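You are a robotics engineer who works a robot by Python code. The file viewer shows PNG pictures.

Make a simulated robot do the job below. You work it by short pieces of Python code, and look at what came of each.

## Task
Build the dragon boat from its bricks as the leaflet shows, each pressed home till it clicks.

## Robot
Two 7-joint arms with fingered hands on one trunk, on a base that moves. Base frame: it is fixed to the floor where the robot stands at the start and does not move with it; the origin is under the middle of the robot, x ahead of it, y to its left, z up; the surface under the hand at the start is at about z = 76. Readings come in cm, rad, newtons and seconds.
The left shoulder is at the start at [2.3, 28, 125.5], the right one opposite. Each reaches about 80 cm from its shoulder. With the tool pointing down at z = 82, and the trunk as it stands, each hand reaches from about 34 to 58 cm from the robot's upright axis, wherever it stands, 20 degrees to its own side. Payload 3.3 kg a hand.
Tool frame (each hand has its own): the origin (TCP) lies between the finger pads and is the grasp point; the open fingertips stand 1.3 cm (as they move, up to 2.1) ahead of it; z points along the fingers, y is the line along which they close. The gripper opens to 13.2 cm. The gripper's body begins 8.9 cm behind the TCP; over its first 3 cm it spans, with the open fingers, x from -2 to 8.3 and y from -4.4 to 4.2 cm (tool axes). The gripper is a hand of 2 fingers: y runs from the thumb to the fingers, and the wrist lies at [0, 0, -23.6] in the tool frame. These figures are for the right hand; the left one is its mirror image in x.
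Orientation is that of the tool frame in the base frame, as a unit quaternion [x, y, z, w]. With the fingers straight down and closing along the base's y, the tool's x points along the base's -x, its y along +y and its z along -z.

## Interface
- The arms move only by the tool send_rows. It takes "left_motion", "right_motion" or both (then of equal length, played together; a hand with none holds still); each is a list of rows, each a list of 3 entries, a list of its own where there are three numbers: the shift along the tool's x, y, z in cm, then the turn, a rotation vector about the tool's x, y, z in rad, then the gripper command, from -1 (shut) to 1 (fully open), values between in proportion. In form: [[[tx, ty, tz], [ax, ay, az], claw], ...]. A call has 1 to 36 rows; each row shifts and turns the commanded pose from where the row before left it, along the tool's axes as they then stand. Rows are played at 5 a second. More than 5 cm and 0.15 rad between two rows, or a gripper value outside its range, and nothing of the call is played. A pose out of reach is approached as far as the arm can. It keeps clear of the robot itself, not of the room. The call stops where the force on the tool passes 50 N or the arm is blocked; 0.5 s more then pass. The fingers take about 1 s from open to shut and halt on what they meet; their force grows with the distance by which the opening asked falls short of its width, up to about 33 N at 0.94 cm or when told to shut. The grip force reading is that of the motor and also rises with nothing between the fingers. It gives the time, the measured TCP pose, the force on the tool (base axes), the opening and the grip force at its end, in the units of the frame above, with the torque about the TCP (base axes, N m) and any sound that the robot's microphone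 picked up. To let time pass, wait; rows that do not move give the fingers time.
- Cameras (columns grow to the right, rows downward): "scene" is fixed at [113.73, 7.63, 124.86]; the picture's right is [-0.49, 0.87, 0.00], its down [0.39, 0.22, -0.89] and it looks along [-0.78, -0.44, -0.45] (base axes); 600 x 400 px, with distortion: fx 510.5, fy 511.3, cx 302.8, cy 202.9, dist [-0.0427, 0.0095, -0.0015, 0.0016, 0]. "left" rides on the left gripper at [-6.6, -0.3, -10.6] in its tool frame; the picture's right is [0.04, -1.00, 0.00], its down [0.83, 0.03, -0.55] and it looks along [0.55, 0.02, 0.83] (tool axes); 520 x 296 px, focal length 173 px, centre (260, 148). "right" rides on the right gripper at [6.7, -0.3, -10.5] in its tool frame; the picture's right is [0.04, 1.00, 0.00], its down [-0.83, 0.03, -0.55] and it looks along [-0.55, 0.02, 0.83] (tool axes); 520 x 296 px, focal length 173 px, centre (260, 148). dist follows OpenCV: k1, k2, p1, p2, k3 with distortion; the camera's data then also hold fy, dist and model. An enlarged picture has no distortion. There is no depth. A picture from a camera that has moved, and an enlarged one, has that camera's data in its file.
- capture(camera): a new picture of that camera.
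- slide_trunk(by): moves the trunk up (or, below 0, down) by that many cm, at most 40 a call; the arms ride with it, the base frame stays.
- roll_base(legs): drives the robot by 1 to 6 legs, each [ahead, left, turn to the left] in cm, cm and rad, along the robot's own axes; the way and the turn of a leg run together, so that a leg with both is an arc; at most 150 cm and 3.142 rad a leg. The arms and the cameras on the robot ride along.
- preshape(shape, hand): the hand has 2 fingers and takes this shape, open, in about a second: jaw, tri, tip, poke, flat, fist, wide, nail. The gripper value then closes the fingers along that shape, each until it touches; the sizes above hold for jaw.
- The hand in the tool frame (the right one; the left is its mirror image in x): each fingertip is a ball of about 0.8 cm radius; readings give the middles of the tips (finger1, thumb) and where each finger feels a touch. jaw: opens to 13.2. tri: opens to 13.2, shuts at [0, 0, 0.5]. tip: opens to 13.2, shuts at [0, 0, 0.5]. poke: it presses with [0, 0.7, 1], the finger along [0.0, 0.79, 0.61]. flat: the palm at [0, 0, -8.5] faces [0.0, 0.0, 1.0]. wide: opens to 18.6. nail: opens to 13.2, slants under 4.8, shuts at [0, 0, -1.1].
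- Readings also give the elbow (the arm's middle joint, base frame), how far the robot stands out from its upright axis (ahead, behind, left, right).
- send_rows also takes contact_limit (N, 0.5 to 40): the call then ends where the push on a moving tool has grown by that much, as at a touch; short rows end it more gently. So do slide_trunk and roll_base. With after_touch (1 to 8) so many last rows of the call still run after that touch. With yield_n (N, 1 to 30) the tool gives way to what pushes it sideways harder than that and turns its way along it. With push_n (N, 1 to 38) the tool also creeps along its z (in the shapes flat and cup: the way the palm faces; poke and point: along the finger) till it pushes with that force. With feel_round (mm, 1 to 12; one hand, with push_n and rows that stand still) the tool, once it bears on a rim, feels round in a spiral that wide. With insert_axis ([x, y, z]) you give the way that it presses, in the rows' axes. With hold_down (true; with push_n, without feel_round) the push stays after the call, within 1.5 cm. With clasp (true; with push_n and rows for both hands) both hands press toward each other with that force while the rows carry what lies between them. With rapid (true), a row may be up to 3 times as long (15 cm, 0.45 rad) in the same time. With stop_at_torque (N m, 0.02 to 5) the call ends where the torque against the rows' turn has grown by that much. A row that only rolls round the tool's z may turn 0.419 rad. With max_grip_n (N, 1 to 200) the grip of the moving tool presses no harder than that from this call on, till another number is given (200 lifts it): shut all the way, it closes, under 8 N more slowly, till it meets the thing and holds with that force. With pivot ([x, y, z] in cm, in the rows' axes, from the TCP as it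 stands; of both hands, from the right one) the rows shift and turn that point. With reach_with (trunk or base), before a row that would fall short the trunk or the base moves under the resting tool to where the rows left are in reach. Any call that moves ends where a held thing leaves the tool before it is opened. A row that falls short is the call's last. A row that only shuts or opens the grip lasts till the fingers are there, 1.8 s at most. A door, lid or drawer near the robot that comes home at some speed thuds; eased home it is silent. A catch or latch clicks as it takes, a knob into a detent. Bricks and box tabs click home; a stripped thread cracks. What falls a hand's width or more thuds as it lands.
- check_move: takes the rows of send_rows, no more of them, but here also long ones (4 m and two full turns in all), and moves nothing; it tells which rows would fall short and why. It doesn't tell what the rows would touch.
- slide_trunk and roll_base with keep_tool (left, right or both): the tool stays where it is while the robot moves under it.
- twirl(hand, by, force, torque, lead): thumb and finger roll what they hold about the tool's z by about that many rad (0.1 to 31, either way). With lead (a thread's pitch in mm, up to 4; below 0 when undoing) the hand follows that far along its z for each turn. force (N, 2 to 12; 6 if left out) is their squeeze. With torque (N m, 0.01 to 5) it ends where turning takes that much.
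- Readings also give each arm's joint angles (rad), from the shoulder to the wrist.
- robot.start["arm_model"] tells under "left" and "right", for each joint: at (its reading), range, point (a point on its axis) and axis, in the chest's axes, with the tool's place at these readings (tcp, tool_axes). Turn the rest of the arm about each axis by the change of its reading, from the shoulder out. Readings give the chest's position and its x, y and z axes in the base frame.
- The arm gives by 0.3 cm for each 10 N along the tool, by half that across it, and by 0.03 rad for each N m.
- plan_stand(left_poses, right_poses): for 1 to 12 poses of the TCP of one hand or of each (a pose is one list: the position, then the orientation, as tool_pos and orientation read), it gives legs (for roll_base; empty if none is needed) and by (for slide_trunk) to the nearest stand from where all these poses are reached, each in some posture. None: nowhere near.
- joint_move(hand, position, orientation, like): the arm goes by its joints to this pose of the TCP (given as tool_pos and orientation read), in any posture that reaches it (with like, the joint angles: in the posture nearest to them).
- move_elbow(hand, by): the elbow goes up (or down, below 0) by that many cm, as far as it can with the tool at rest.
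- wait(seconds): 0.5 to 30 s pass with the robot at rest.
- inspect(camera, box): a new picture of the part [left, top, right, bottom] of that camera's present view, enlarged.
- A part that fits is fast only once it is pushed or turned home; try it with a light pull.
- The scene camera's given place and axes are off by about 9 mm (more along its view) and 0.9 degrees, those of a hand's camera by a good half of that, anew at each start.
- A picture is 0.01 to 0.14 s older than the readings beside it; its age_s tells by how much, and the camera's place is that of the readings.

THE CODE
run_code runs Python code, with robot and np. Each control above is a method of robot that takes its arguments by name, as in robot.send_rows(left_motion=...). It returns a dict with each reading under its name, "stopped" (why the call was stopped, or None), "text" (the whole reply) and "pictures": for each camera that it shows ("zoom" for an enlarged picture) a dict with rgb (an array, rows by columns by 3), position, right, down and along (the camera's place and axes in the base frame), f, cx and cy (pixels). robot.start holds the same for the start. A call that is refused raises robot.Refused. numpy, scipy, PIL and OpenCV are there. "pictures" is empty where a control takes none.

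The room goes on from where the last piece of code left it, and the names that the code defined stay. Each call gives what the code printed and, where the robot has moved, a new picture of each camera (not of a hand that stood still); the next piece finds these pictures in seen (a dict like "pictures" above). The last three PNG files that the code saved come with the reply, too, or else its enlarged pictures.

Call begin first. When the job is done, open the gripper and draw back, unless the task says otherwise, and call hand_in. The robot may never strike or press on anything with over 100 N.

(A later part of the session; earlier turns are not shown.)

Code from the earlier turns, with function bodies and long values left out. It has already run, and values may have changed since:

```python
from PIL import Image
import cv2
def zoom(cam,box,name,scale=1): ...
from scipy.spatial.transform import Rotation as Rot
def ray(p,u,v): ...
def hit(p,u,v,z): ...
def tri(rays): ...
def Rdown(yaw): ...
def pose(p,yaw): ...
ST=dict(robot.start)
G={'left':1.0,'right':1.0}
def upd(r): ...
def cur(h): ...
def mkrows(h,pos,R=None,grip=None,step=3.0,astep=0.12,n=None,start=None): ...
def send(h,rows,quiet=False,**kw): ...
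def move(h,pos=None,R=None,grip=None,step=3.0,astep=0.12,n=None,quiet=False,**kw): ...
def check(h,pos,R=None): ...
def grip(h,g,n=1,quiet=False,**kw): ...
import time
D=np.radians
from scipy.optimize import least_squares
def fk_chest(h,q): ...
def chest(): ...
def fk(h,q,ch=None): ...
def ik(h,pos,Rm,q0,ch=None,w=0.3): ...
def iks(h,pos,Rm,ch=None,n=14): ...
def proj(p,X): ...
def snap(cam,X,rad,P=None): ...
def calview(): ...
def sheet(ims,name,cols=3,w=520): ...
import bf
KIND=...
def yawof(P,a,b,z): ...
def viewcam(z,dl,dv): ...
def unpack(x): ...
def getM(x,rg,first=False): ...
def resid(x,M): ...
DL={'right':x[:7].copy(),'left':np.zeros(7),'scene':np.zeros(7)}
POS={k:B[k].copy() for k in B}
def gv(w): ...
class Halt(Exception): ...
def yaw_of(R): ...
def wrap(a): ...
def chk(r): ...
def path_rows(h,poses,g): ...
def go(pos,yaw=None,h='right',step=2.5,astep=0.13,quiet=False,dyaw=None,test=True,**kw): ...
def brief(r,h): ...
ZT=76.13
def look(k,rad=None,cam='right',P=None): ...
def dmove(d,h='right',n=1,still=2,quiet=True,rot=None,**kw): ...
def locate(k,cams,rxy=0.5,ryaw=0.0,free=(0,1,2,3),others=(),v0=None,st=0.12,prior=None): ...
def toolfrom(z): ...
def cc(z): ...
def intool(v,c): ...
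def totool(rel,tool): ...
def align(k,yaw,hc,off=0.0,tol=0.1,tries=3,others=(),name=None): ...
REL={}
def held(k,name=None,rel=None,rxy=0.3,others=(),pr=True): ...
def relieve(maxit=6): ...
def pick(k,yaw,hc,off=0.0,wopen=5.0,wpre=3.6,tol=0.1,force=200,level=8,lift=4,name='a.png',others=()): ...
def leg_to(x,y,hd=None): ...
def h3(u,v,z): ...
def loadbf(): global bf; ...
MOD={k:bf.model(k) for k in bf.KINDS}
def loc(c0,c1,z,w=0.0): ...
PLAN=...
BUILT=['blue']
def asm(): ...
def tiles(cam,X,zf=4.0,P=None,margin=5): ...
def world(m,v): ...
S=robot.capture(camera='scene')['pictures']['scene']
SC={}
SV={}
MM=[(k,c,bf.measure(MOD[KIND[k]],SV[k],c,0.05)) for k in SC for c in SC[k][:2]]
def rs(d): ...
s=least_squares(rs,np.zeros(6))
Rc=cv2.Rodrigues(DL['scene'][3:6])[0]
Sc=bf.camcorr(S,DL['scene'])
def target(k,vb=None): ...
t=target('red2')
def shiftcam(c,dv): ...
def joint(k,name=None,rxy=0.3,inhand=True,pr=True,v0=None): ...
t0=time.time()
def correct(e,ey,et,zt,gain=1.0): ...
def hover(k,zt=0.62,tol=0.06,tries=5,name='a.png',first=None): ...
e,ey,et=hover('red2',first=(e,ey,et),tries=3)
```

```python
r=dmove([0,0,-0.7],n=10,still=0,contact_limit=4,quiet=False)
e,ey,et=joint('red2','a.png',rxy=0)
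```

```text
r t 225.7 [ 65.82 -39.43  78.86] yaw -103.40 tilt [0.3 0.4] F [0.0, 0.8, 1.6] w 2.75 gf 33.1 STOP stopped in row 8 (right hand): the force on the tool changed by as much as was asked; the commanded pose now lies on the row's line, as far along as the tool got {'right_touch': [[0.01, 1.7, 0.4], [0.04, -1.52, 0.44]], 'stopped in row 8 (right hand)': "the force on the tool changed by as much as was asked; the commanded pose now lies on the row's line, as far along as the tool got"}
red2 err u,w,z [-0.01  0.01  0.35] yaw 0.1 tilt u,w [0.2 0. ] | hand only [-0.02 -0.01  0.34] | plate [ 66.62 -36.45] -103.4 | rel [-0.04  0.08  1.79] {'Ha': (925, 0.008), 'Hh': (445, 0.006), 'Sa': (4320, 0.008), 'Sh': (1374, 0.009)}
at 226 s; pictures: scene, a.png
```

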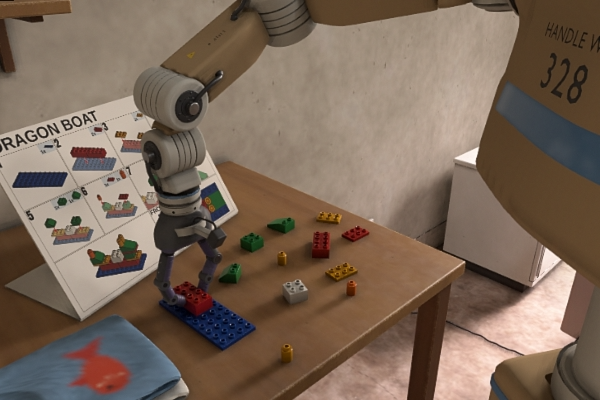

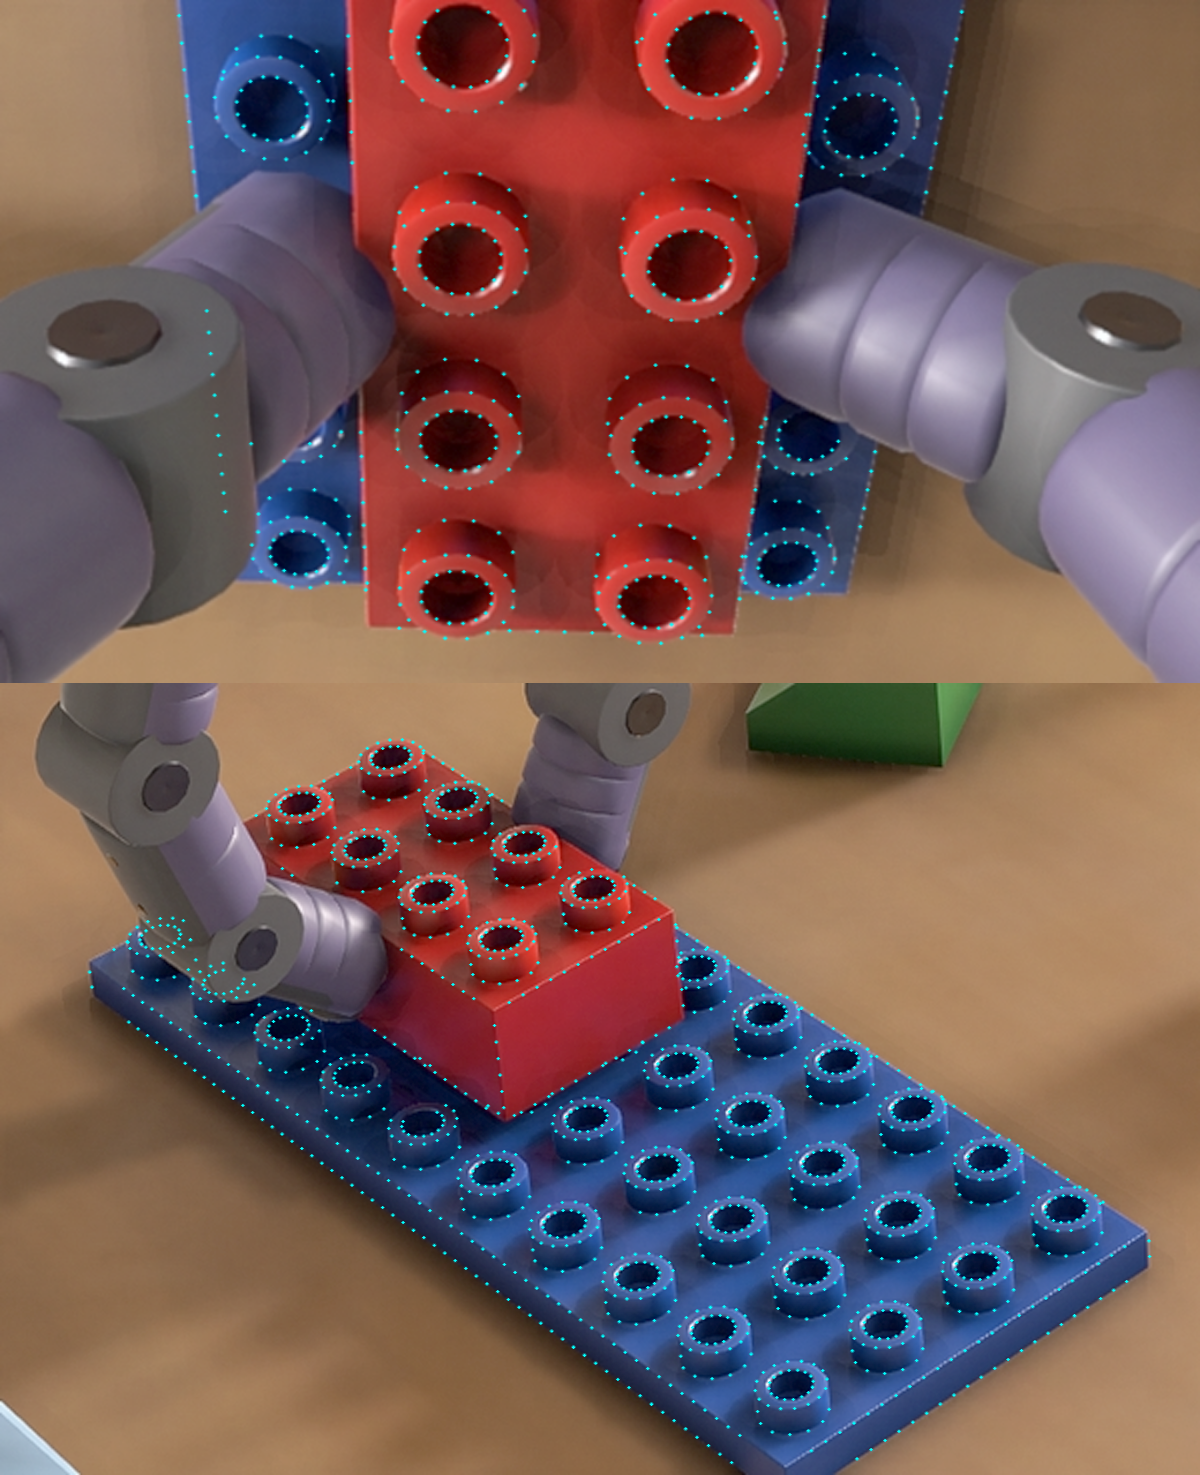

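```python
def sounds(r): return [l for l in r['text'].split('\n') if 'sound' in l.lower() or 'click' in l.lower() or 'heard' in l.lower()]
def press(forces,n=5):
    for f in forces:
        r=send('right',[[[0,0,0],[0,0,0],G['right']]]*n,push_n=f)
        s=sounds(r)
        if s: print('SOUND',s);return r
        if r['stopped']: return r
    return r
r=press([8,14,20,26])
e,ey,et=joint('red2','a.png',rxy=0)
```

```text
r t 226.8 [ 65.73 -39.52  79.02] yaw -103.49 tilt [0.3 0.4] F [0.4, 1.5, 8.1] w 2.75 gf 33.4  {'right_mean force': [0.11, 1.38, 5.93], 'right_touch': [[0.0, 1.55, 0.37], [0.0, -1.45, 0.42]]}
r t 228.1 [ 65.81 -39.51  78.85] yaw -103.49 tilt [0.1 0.4] F [-1.4, 2.2, 13.9] w 2.76 gf 33.1  {'right_mean force': [-1.02, 2.05, 12.51], 'right_touch': [[-0.02, 1.57, 0.47], [-0.02, -1.54, 0.33]]}
r t 229.3 [ 65.99 -39.49  78.56] yaw -103.49 tilt [0.1 0.6] F [-2.9, 3.1, 17.1] w 2.81 gf 33.1  {'right_mean force': [-2.06, 2.42, 15.76], 'right_touch': [[0.02, 1.6, 0.47], [-0.03, -1.48, 0.38]], 'heard': 'click'}
SOUND ['heard: click']
red2 err u,w,z [-0.    0.01  0.02] yaw 0.0 tilt u,w [ 0.3 -0.1] | hand only [-0.01 -0.    0.01] | plate [ 66.61 -36.47] -103.4 | rel [-0.03  0.05  1.69] {'Ha': (940, 0.007), 'Hh': (452, 0.006), 'Sa': (4187, 0.008), 'Sh': (1370, 0.008)}
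at 229 s; pictures: scene, right, a.png
```

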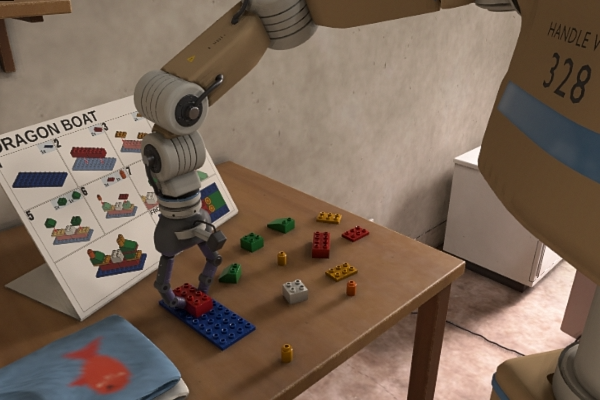

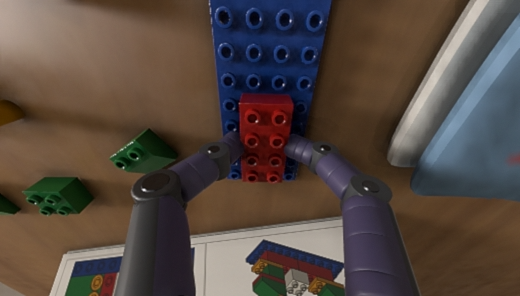

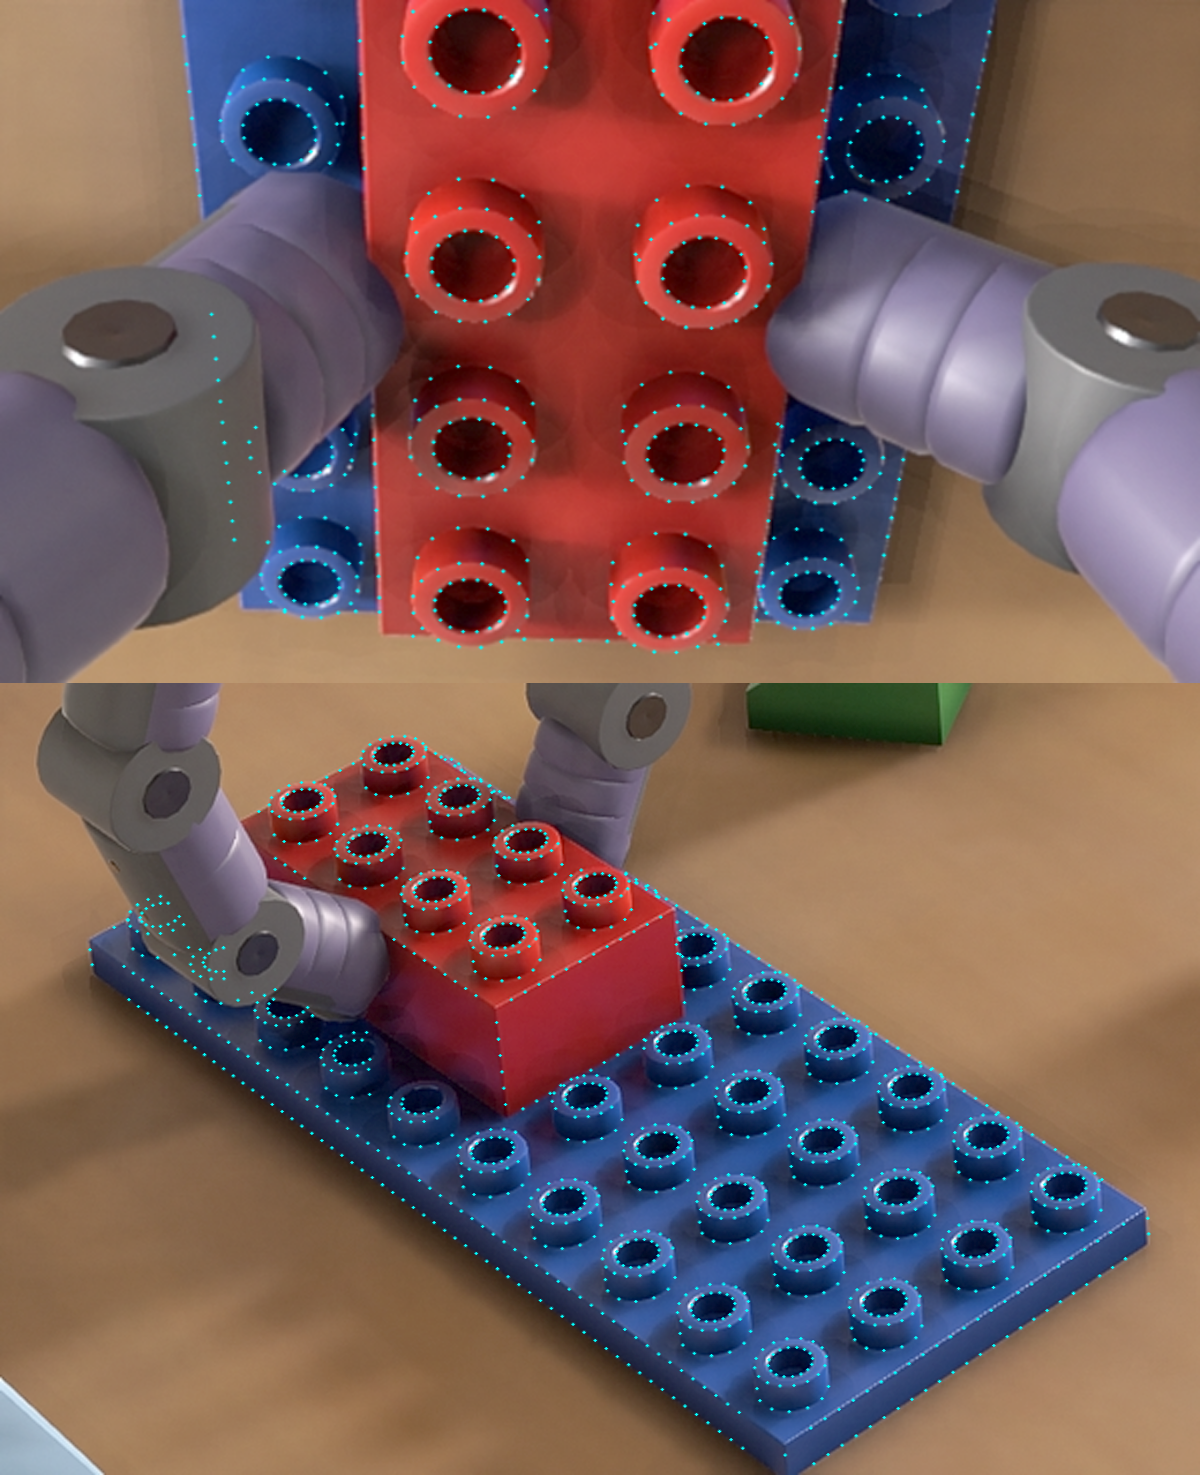

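```python
def release(k,w1=3.6,w2=4.6,lift=4):
    relieve()
    grip('right',gv(w1),quiet=True);r=grip('right',gv(w2),quiet=True)
    r=chk(dmove([0,0,lift],n=int(np.ceil(lift/0.6)),quiet=False))
release('red2')
e=joint('red2',None,inhand=False)
BUILT.append('red2')
go([62,-38,85]);go([42,-30,84],D(-155));print(ST['right_joint angles'])
v,c=pick('red1',POS['red1'][3]-np.pi,1.5,level=0)
```

```text
relieved, Fz 0.86
r t 236.2 [ 66.   -39.61  82.58] yaw -103.40 tilt [0.3 0.4] F [0.4, -0.8, 0.8] w 4.67 gf 0.0  {'right_mean force': [-0.31, 0.26, 0.2]}
red2 err u,w,z [-0.01  0.01  0.02] yaw 0.1 tilt u,w [ 0.4 -0.1] | hand only [-0.01  0.    0.02] | plate [ 66.48 -36.52] -103.5 | rel  {'Ha': (1387, 0.007), 'Hh': (605, 0.007), 'Sa': (4456, 0.007), 'Sh': (1437, 0.009)}
r t 237.1 [ 61.66 -37.88  84.94] yaw -103.40 tilt [-0.1 -0.4] F [0.8, -0.6, -0.6] w 4.67 gf 0.0  
r t 239.3 [ 42.3  -29.93  83.86] yaw -154.93 tilt [ 0.  -0.1] F [0.8, 0.0, 0.1] w 4.67 gf 0.0  
[1.454, 1.566, -2.0, 2.061, -1.066, -0.253, 2.302]
red1 [ 40.05 -30.07  76.1 ] [25.1  0.   0. ] {'n': 390, 'med': 0.0081}
   err [-0.13  0.03 -0.64] [-0.1  0.  -0. ]
red1 [ 40.   -30.16  76.11] [25.2  0.   0. ] {'n': 389, 'med': 0.0085}
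   err [ 0.   -0.01  0.  ] [-0.1  0.1 -0. ]
red1 [ 40.   -30.16  76.1 ] [25.2  0.   0. ] {'n': 389, 'med': 0.0087}
   err [ 0.   -0.01 -2.11] [-0.1  0.1 -0. ]
red1 [ 40.13 -30.12  76.26] [25.2  0.   0. ] {'n': 381, 'med': 0.0086}
   err [-0.01  0.1  -0.07] [ 0.4 -0.3 -0. ]
red1 [ 40.05 -30.13  76.12] [25.1  0.   0. ] {'n': 383, 'med': 0.0088}
   err [-0.01 -0.07 -0.03] [ 0.1  0.1 -0.1]
red1 held [ 40.04 -30.09  76.14] [25.  -0.3 -0.2] in tool [-0.02  0.03  1.99] [ 1.799e+02  3.000e-01 -1.000e-01] {'n': 373, 'med': 0.0089}
r t 249.1 [ 39.95 -29.97  78.11] yaw -154.71 tilt [-0.1 -0.1] F [0.4, 0.0, -1.1] w 2.71 gf 32.5  {'right_mean force': [0.15, 0.19, 0.09], 'right_touch': [[0.04, 1.71, 0.48], [-0.1, -1.48, 0.37]]}
  tips [[0.04, 2.01, 0.5], [-0.02, -1.99, 0.44]]
red1 held [ 40.06 -30.13  76.23] [25.   0.8  0.4] in tool [-0.02  0.07  1.9 ] [ 1.798e+02 -1.000e+00 -1.000e-01] {'n': 376, 'med': 0.0077}
r t 250.6 [ 40.03 -30.07  82.11] yaw -154.71 tilt [-0.1 -0.1] F [-0.2, -0.9, 0.0] w 2.71 gf 33.1  {'right_mean force': [-0.05, -0.02, 0.15], 'right_touch': [[-0.02, 1.67, 0.53], [-0.03, -1.48, 0.36]]}
red1 held [ 40.07 -30.22  80.21] [25.1  0.9  0.6] in tool [-0.03  0.06  1.92] [179.9  -1.1  -0.3] {'n': 374, 'med': 0.0072}
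at 251 s; pictures: scene, right, a.png
```

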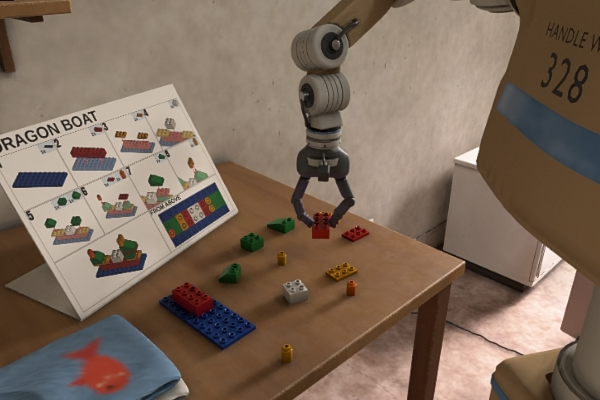

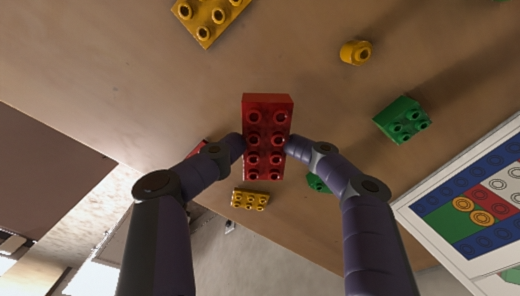

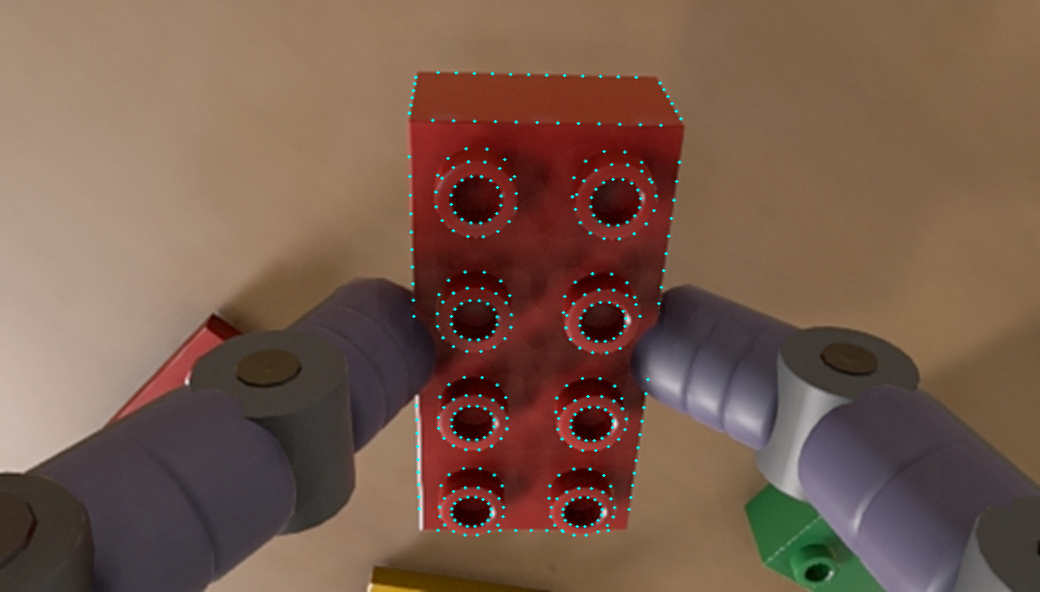

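```python
def above(k,dz,du=0.0,dw=0.0,yaw=None):
    t=target(k);Rb=bf.Rp(POS['blue']);R=Rdown(t[3] if yaw is None else yaw)
    return t[:3]+Rb@[du,dw,dz]-R.apply(REL[k][0])
yb=POS['blue'][3]
go([50,-32,84],D(-125),quiet=True);go(above('red1',4.0,-0.6),yb);dmove([0,0,-1.0],n=6)
e,ey,et=joint('red1','a.png')
correct(e-[-0.45,0,0],ey,et,0.75)
e,ey,et=joint('red1','a.png',rxy=0)
```

```text
r t 254.2 [ 67.15 -32.71  82.56] yaw -103.97 tilt [0. 0.] F [0.4, -0.6, -0.5] w 2.71 gf 33.2  {'right_touch': [[0.03, 1.7, 0.41], [0.05, -1.46, 0.42]]}
red1 err u,w,z [-0.49 -0.    2.73] yaw 0.2 tilt u,w [-1.  -0.3] | hand only [-0.5  -0.01  2.74] | plate [ 66.48 -36.52] -103.5 | rel [-0.01  0.06  1.88] {'Ha': (809, 0.008), 'Hh': (389, 0.007), 'Sa': (3795, 0.009), 'Sh': (1476, 0.009)}
red1 err u,w,z [-0.34  0.07  0.8 ] yaw -0.4 tilt u,w [0.3 0.1] | hand only [-0.34  0.06  0.8 ] | plate [ 66.48 -36.52] -103.5 | rel [-0.    0.05  1.86] {'Ha': (1151, 0.008), 'Hh': (650, 0.006), 'Sa': (3052, 0.009), 'Sh': (1435, 0.009)}
at 259 s; pictures: scene, right, a.png
```

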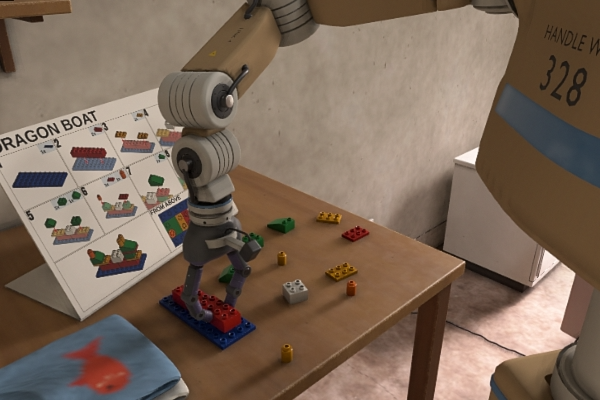

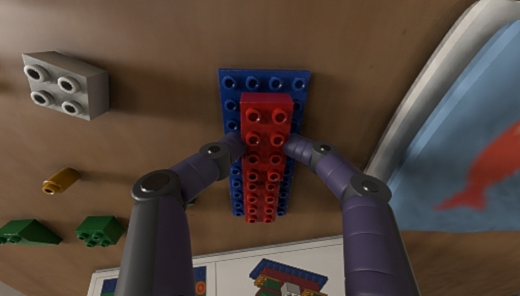

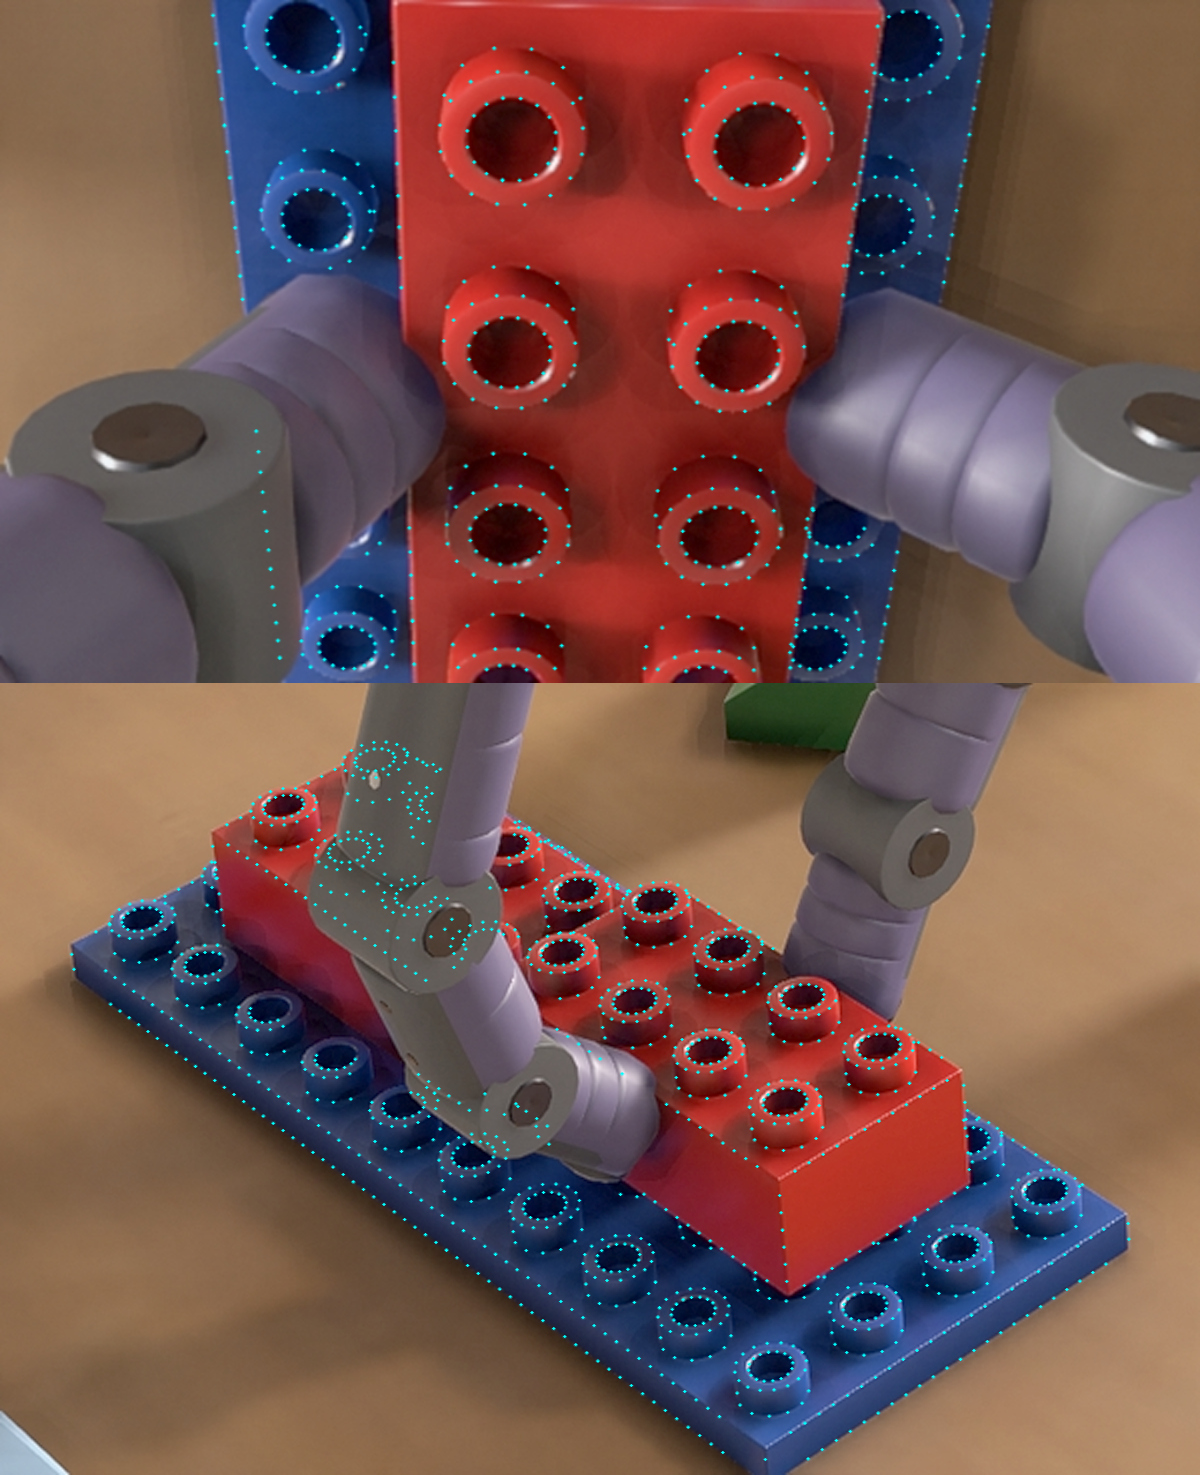

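```python
e,ey,et=hover('red1',first=(e,ey,et),tries=4)
if np.abs(e[:2]).max()<0.09:
    r=dmove([0,0,-0.7],n=10,still=0,contact_limit=4,quiet=True);print(r['stopped'])
    e,ey,et=joint('red1','a.png',rxy=0)
```

```text
red1 err u,w,z [ 0.01 -0.12  0.66] yaw -0.3 tilt u,w [0.4 0.3] | hand only [ 0.01 -0.13  0.67] | plate [ 66.47 -36.53] -103.5 | rel [0.   0.05 1.87] {'Ha': (1246, 0.008), 'Hh': (616, 0.006), 'Sa': (3204, 0.01), 'Sh': (1436, 0.009)}
red1 err u,w,z [-0.02 -0.01  0.63] yaw -0.3 tilt u,w [0.3 0.1] | hand only [-0.03 -0.02  0.64] | plate [ 66.48 -36.57] -103.6 | rel [-0.01  0.06  1.87] {'Ha': (1200, 0.008), 'Hh': (609, 0.007), 'Sa': (3147, 0.009), 'Sh': (1440, 0.009)}
stopped in row 6 (right hand): the force on the tool changed by as much as was asked; the commanded pose now lies on the row's line, as far along as the tool got
red1 err u,w,z [-0.    0.01  0.37] yaw 0.1 tilt u,w [ 0.7 -0.1] | hand only [-0.01 -0.    0.38] | plate [ 66.41 -36.55] -104.0 | rel [-0.01  0.05  1.85] {'Ha': (1236, 0.008), 'Hh': (597, 0.007), 'Sa': (3068, 0.009), 'Sh': (1431, 0.009)}
at 263 s; pictures: scene, right, a.png
```

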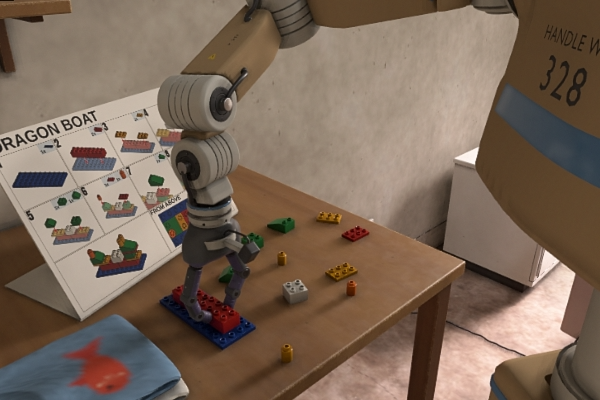

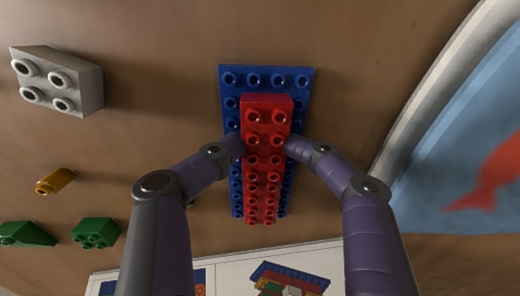

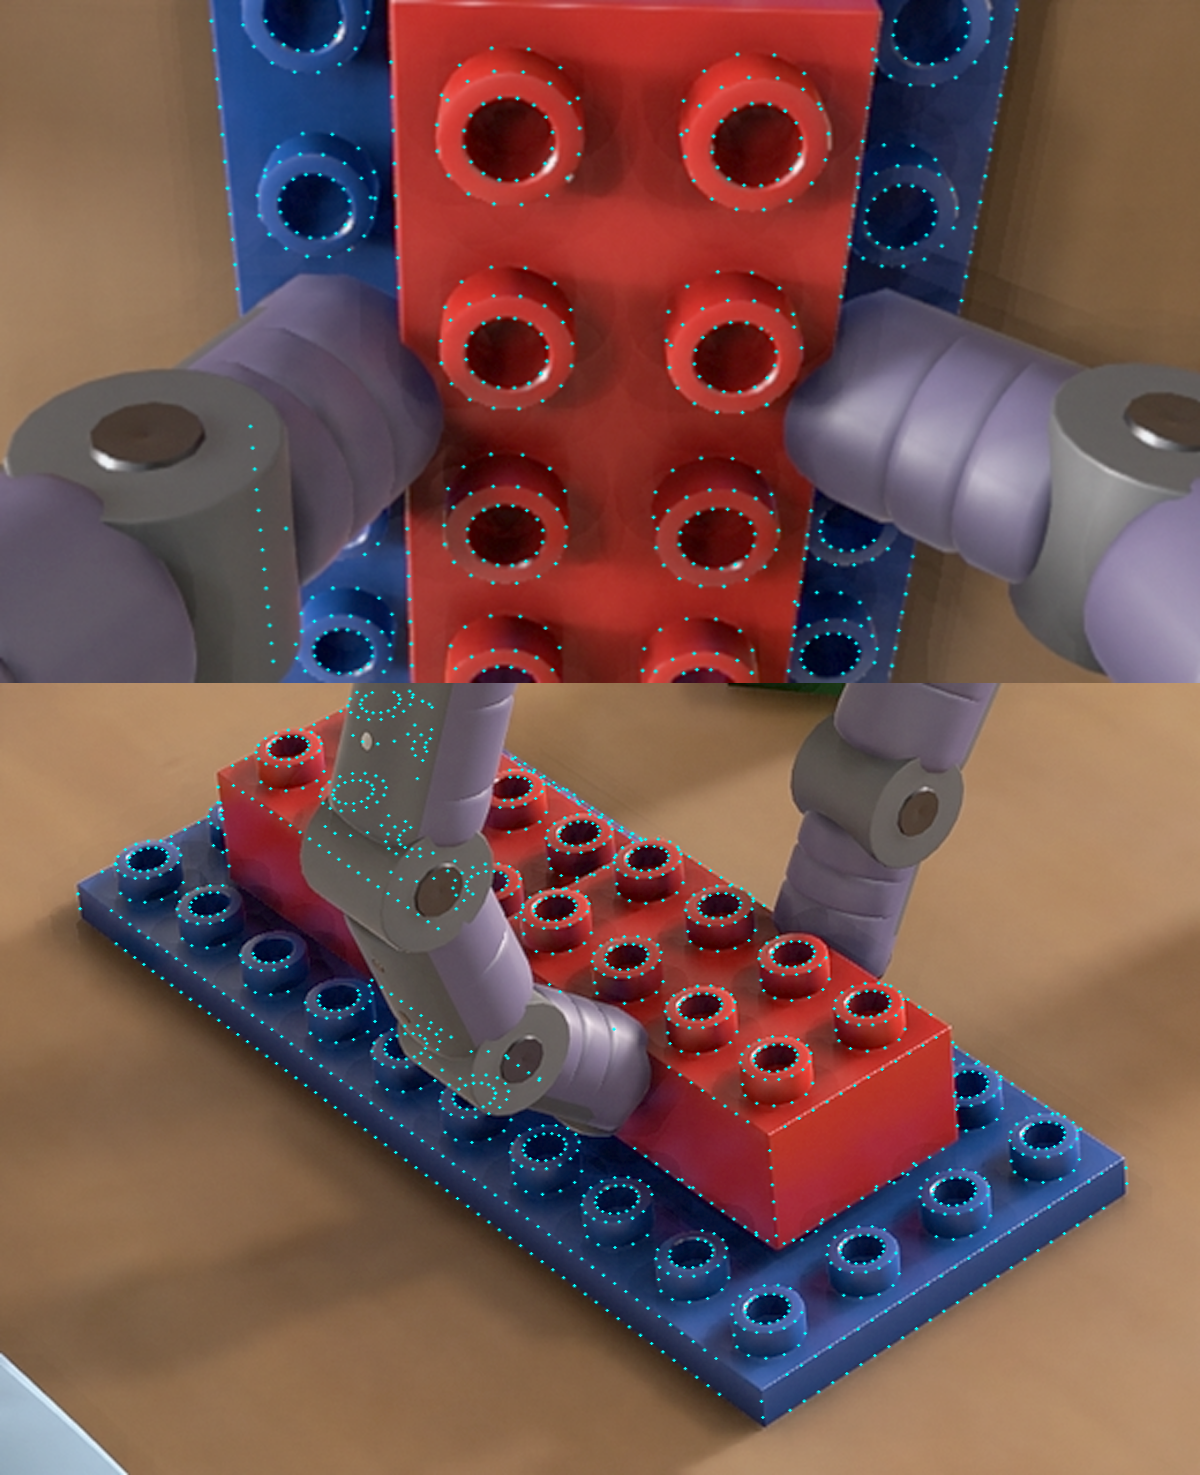

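```python
r=press([10,16,21,26])
e,ey,et=joint('red1','a.png',rxy=0)
```

```text
r t 264.1 [ 67.25 -33.46  78.81] yaw -103.97 tilt [ 0.1 -0.8] F [-1.9, 0.0, 10.3] w 2.8 gf 32.8  {'right_mean force': [-1.6, -0.12, 8.19], 'right_touch': [[0.07, 1.58, 0.34], [0.06, -1.52, 0.4]]}
r t 265.3 [ 67.18 -33.47  78.89] yaw -104.06 tilt [ 0.1 -0.8] F [-3.4, 0.6, 14.4] w 2.83 gf 32.1  {'right_mean force': [-1.97, 0.37, 13.63], 'right_touch': [[0.03, 1.55, 0.43], [-0.02, -1.65, 0.34]]}
r t 266.5 [ 67.18 -33.32  78.57] yaw -104.06 tilt [ 0.1 -0.8] F [-3.1, 1.6, 16.9] w 2.97 gf 32.6  {'right_mean force': [-3.02, 0.87, 17.61], 'right_touch': [[0.09, 1.6, 0.28], [0.06, -1.61, 0.35]]}
r t 267.8 [ 67.18 -33.38  78.41] yaw -104.06 tilt [ 0.1 -0.8] F [-3.4, 2.2, 24.3] w 3.02 gf 33.0  {'right_mean force': [-3.16, 2.15, 23.11], 'right_touch': [[0.03, 1.6, 0.27], [0.06, -1.66, 0.22]], 'heard': 'click'}
SOUND ['heard: click']
red1 err u,w,z [-0.    0.01  0.01] yaw 0.1 tilt u,w [ 0.3 -0.1] | hand only [-0.01  0.    0.01] | plate [ 66.42 -36.55] -104.0 | rel [-0.01 -0.03  1.58] {'Ha': (1311, 0.008), 'Hh': (609, 0.006), 'Sa': (3031, 0.01), 'Sh': (1432, 0.008)}
at 268 s; pictures: scene, right, a.png
```

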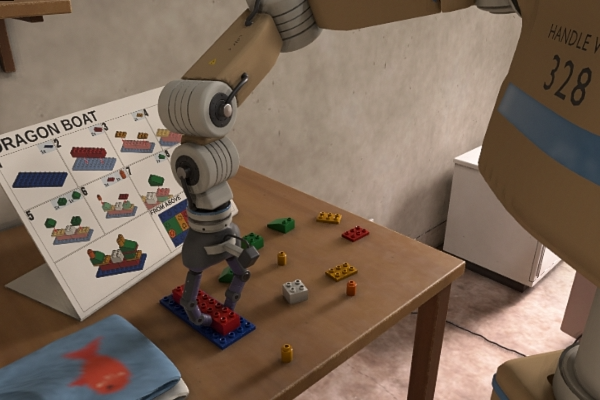

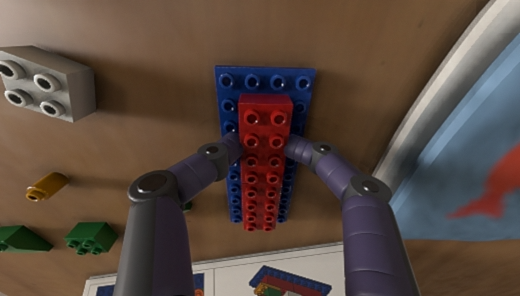

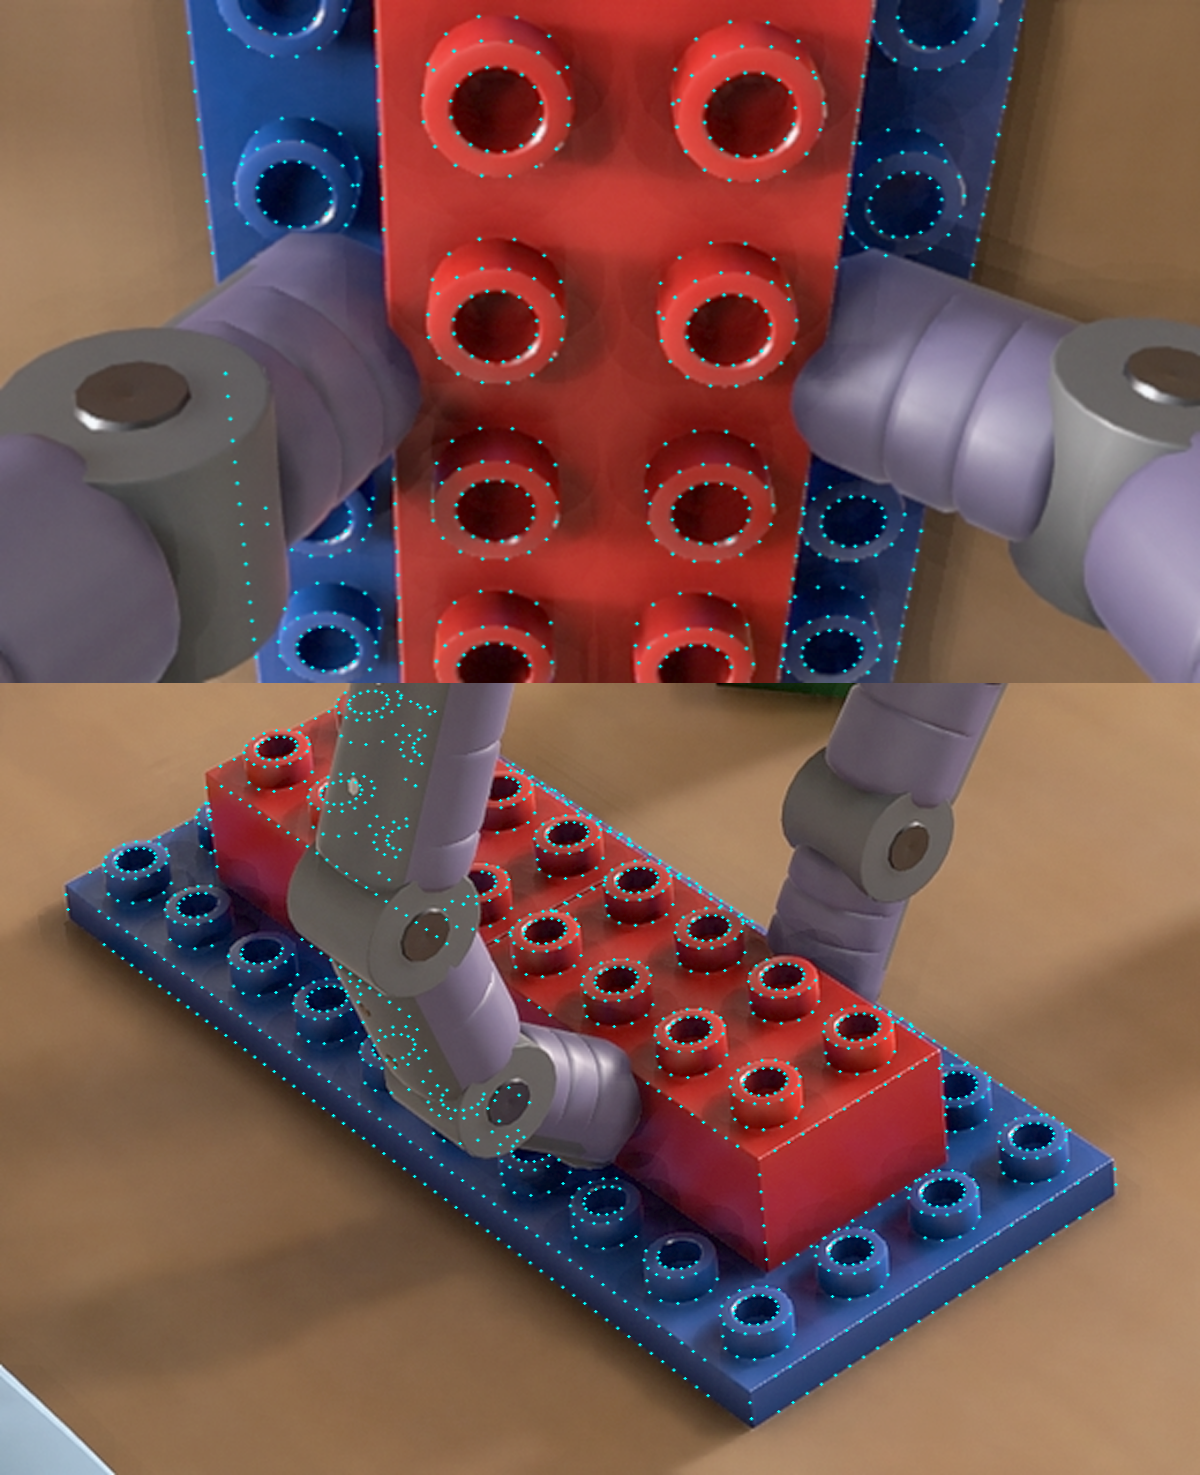

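```python
release('red1')
e=joint('red1',None,inhand=False)
BUILT.append('red1')
POS['yelA'][3]=wrap(POS['yelA'][3]-np.pi)
go([60,-34,85],quiet=True);go([30,-34,83],POS['yelA'][3]);print(ST['right_joint angles'])
def pick1(k,yaw,hc,off=0.0,wopen=5.0,tol=0.1,name='a.png',others=()):
    POS[k][2]=ZT;POS[k][4:]=0
    if abs(ST['right_width']-wopen)>0.3: grip('right',gv(wopen),quiet=True)
    G['right']=gv(wopen)
    tgt=POS[k][:3]+bf.Rp(POS[k])@[off,0,0]
    go(tgt+[0,0,5.0],yaw,quiet=True);dmove([0,0,-0.4],n=4)
    v,c=align(k,yaw,3.6,off=off,tol=0.25,tries=1,others=others)
    if KIND[k]!='rnd': yaw+=wrap(v[3]-POS[k][3]);POS[k][3]=v[3]
    POS[k][:2]=v[:2]
    v,c=align(k,yaw,hc,off=off,tol=tol,tries=4,others=others,name=name)
    REL[k]=intool(v,c);return v,c
v,c=pick1('yelA',POS['yelA'][3],1.1,off=-0.8)
r=dmove([0,0,-0.7],n=10,still=0,contact_limit=2,quiet=False)
v,c=held('yelA','a.png')
zoom('scene',[290,185,370,238],'b.png',1)
```

```text
relieved, Fz 1.54
r t 275.8 [ 67.25 -33.38  82.62] yaw -103.97 tilt [ 0.1 -0.9] F [0.6, -0.2, 0.7] w 4.56 gf 0.0  {'right_mean force': [0.12, 0.31, 0.39]}
red1 err u,w,z [-0.    0.01  0.01] yaw 0.1 tilt u,w [ 0.4 -0.2] | hand only [-0.01 -0.    0.02] | plate [ 66.35 -36.48] -103.9 | rel  {'Ha': (1295, 0.009), 'Hh': (414, 0.007), 'Sa': (3084, 0.01), 'Sh': (1464, 0.009)}
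r t 280.5 [ 30.01 -34.    82.91] yaw -75.87 tilt [-0.   0.3] F [0.0, 0.0, 0.1] w 4.54 gf 0.1  
[1.468, 1.803, -1.995, 1.742, -1.037, -0.066, 0.408]
yelA [ 28.44 -34.35  76.08] [-75.9   0.    0. ] {'n': 295, 'med': 0.0064}
   err [-0.05 -0.12 -0.39] [0.  0.5 0.1]
yelA [ 28.4  -34.26  76.16] [-75.9   0.    0. ] {'n': 300, 'med': 0.007}
   err [ 0.    0.11 -0.03] [-0.  -0.2 -0.2]
yelA [ 28.4  -34.26  76.16] [-75.9   0.    0. ] {'n': 296, 'med': 0.0069}
   err [ 0.    0.11 -2.53] [-0.  -0.2 -0.2]
yelA [ 28.37 -34.33  76.1 ] [-75.8   0.    0. ] {'n': 298, 'med': 0.0062}
   err [-0.03 -0.02 -0.03] [-0.1 -0.3 -0.2]
r t 287.7 [ 28.28 -33.4   77.57] yaw -75.71 tilt [-0.   0.3] F [-0.2, 0.4, 0.1] w 4.92 gf 0.2 STOP stopped in row 7 (right hand): the force on the tool changed by as much as was asked; the commanded pose now lies on the row's line, as far along as the tool got {'stopped in row 7 (right hand)': "the force on the tool changed by as much as was asked; the commanded pose now lies on the row's line, as far along as the tool got"}
yelA held [ 28.47 -34.19  76.16] [-75.8  -0.1  -0.3] in tool [-0.78 -0.05  1.38] [-0.1  0.4 -0.3] {'n': 297, 'med': 0.0058}
at 288 s; pictures: scene, right, a.png, b.png
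```

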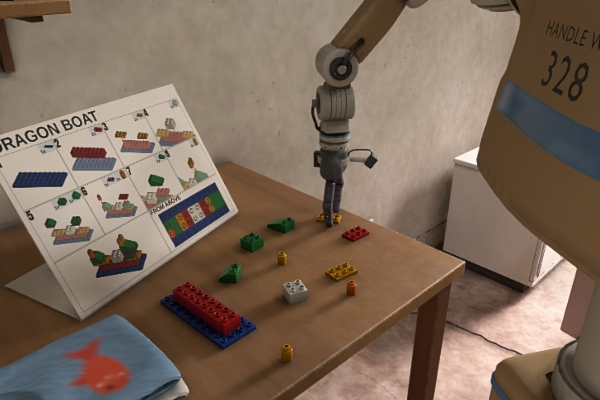

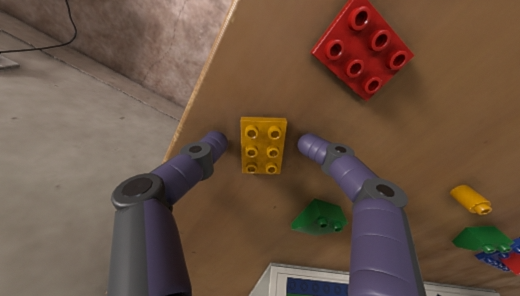

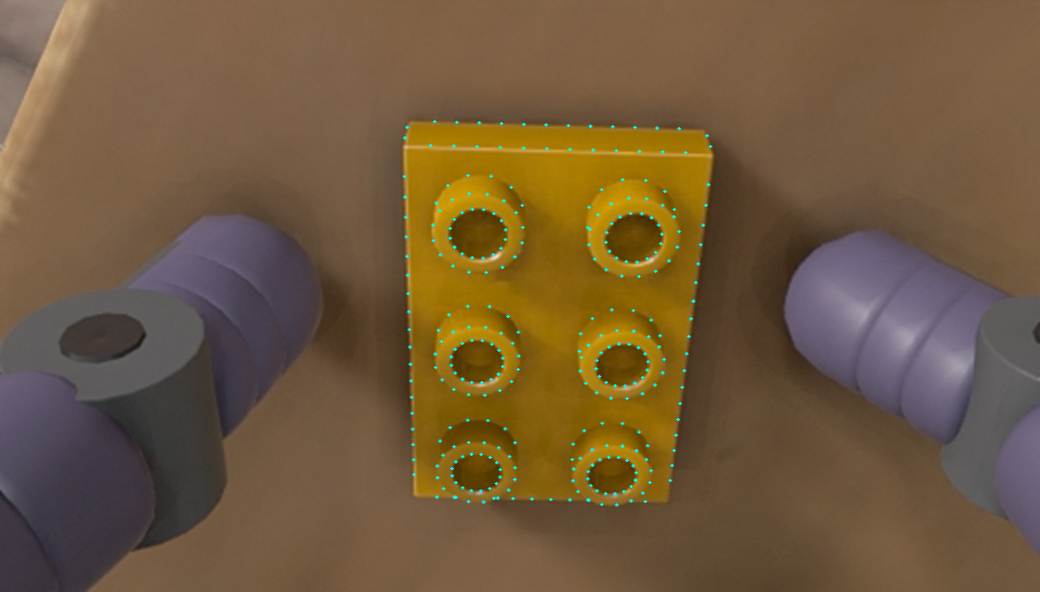

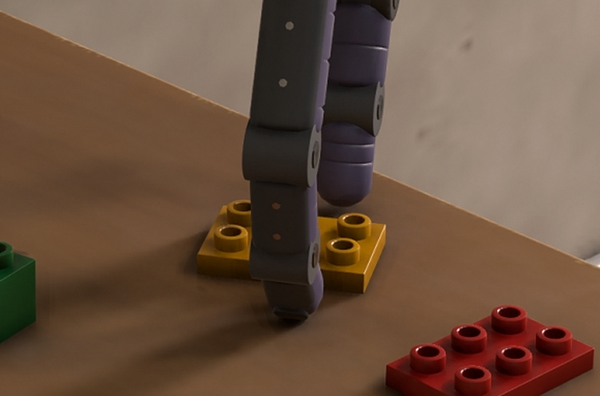

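```python
grip('right',gv(3.6))
r=send('right',[[[0,0,0],[0,0,0],G['right']]]*4,push_n=2)
held('yelA')
r=grip('right',-1,max_grip_n=6);r=grip('right',-1,2)
held('yelA')
r=grip('right',-1,3,max_grip_n=14)
held('yelA','a.png')
relieve()
chk(dmove([0,0,0.6],n=4,quiet=False))
held('yelA','b.png')
```

```text
r t 288.4 [ 28.3  -33.41  77.58] yaw -75.71 tilt [-0.   0.3] F [-0.4, -0.7, -0.1] w 3.12 gf 0.1  {'right_mean force': [-0.41, -0.06, 0.17]}
  tips [[-0.01, 2.01, 0.41], [-0.09, -2.24, 0.37]]
r t 289.7 [ 28.36 -33.53  77.38] yaw -75.71 tilt [-0.   0.3] F [-0.1, 0.8, 1.1] w 3.65 gf 0.0  {'right_mean force': [0.15, -0.06, 1.45], 'right_touch': [[-0.08, 2.54, 1.43], None]}
yelA held [ 28.28 -34.21  76.28] [-75.1  -0.2  -0.2] in tool [-0.78 -0.19  1.29] [ 0.5  0.3 -0.4] {'n': 299, 'med': 0.0063}
r t 290.4 [ 28.28 -33.39  77.52] yaw -75.62 tilt [0.1 0.1] F [1.2, -0.2, 5.1] w 2.36 gf 4.0  {'right_mean force': [0.65, 0.52, 3.1], 'right_touch': [[-0.02, 2.08, 1.3], [0.09, -1.46, 0.83]]}
  tips [[0.02, 2.37, 0.58], [-0.02, -2.0, 0.53]]
r t 291.0 [ 28.26 -33.4   77.51] yaw -75.62 tilt [0.  0.4] F [0.2, -0.1, 4.6] w 2.57 gf 5.2  {'right_mean force': [0.98, 0.18, 3.28], 'right_touch': [[-0.02, 1.77, 0.94], [-0.02, -1.39, 0.85]]}
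  tips [[-0.04, 2.15, 0.51], [0.0, -1.83, 0.36]]
yelA held [ 28.62 -34.26  76.15] [-77.5  -0.2  -0.1] in tool [-0.82  0.09  1.36] [-1.9  0.4 -0.3] {'n': 280, 'med': 0.0066}
r t 291.7 [ 28.26 -33.4   77.52] yaw -75.62 tilt [0.  0.4] F [1.3, 0.9, 4.1] w 2.52 gf 5.0  {'right_mean force': [0.9, 0.25, 4.55], 'right_touch': [[0.06, 1.66, 0.92], [-0.08, -1.43, 0.94]]}
  tips [[-0.04, 2.15, 0.51], [0.0, -1.83, 0.36]]
yelA held [ 28.6  -34.26  76.14] [-77.6  -0.2  -0.1] in tool [-0.82  0.09  1.38] [-2.   0.3 -0.3] {'n': 278, 'med': 0.0061}
  relieved, Fz 1.7
r t 296.6 [ 28.17 -33.43  78.31] yaw -75.62 tilt [-0.   0.3] F [-0.1, -0.3, 0.4] w 2.15 gf 14.0  {'right_mean force': [-0.01, -0.39, 0.09], 'right_touch': [[0.51, 1.45, 1.33], [-0.13, -1.55, 1.14]]}
yelA held [ 28.21 -34.32  76.75] [-76.3  -0.2   0. ] in tool [-0.87 -0.13  1.61] [-0.6  0.2 -0.4] {'n': 238, 'med': 0.0068}
at 297 s; pictures: scene, right, a.png, b.png
```

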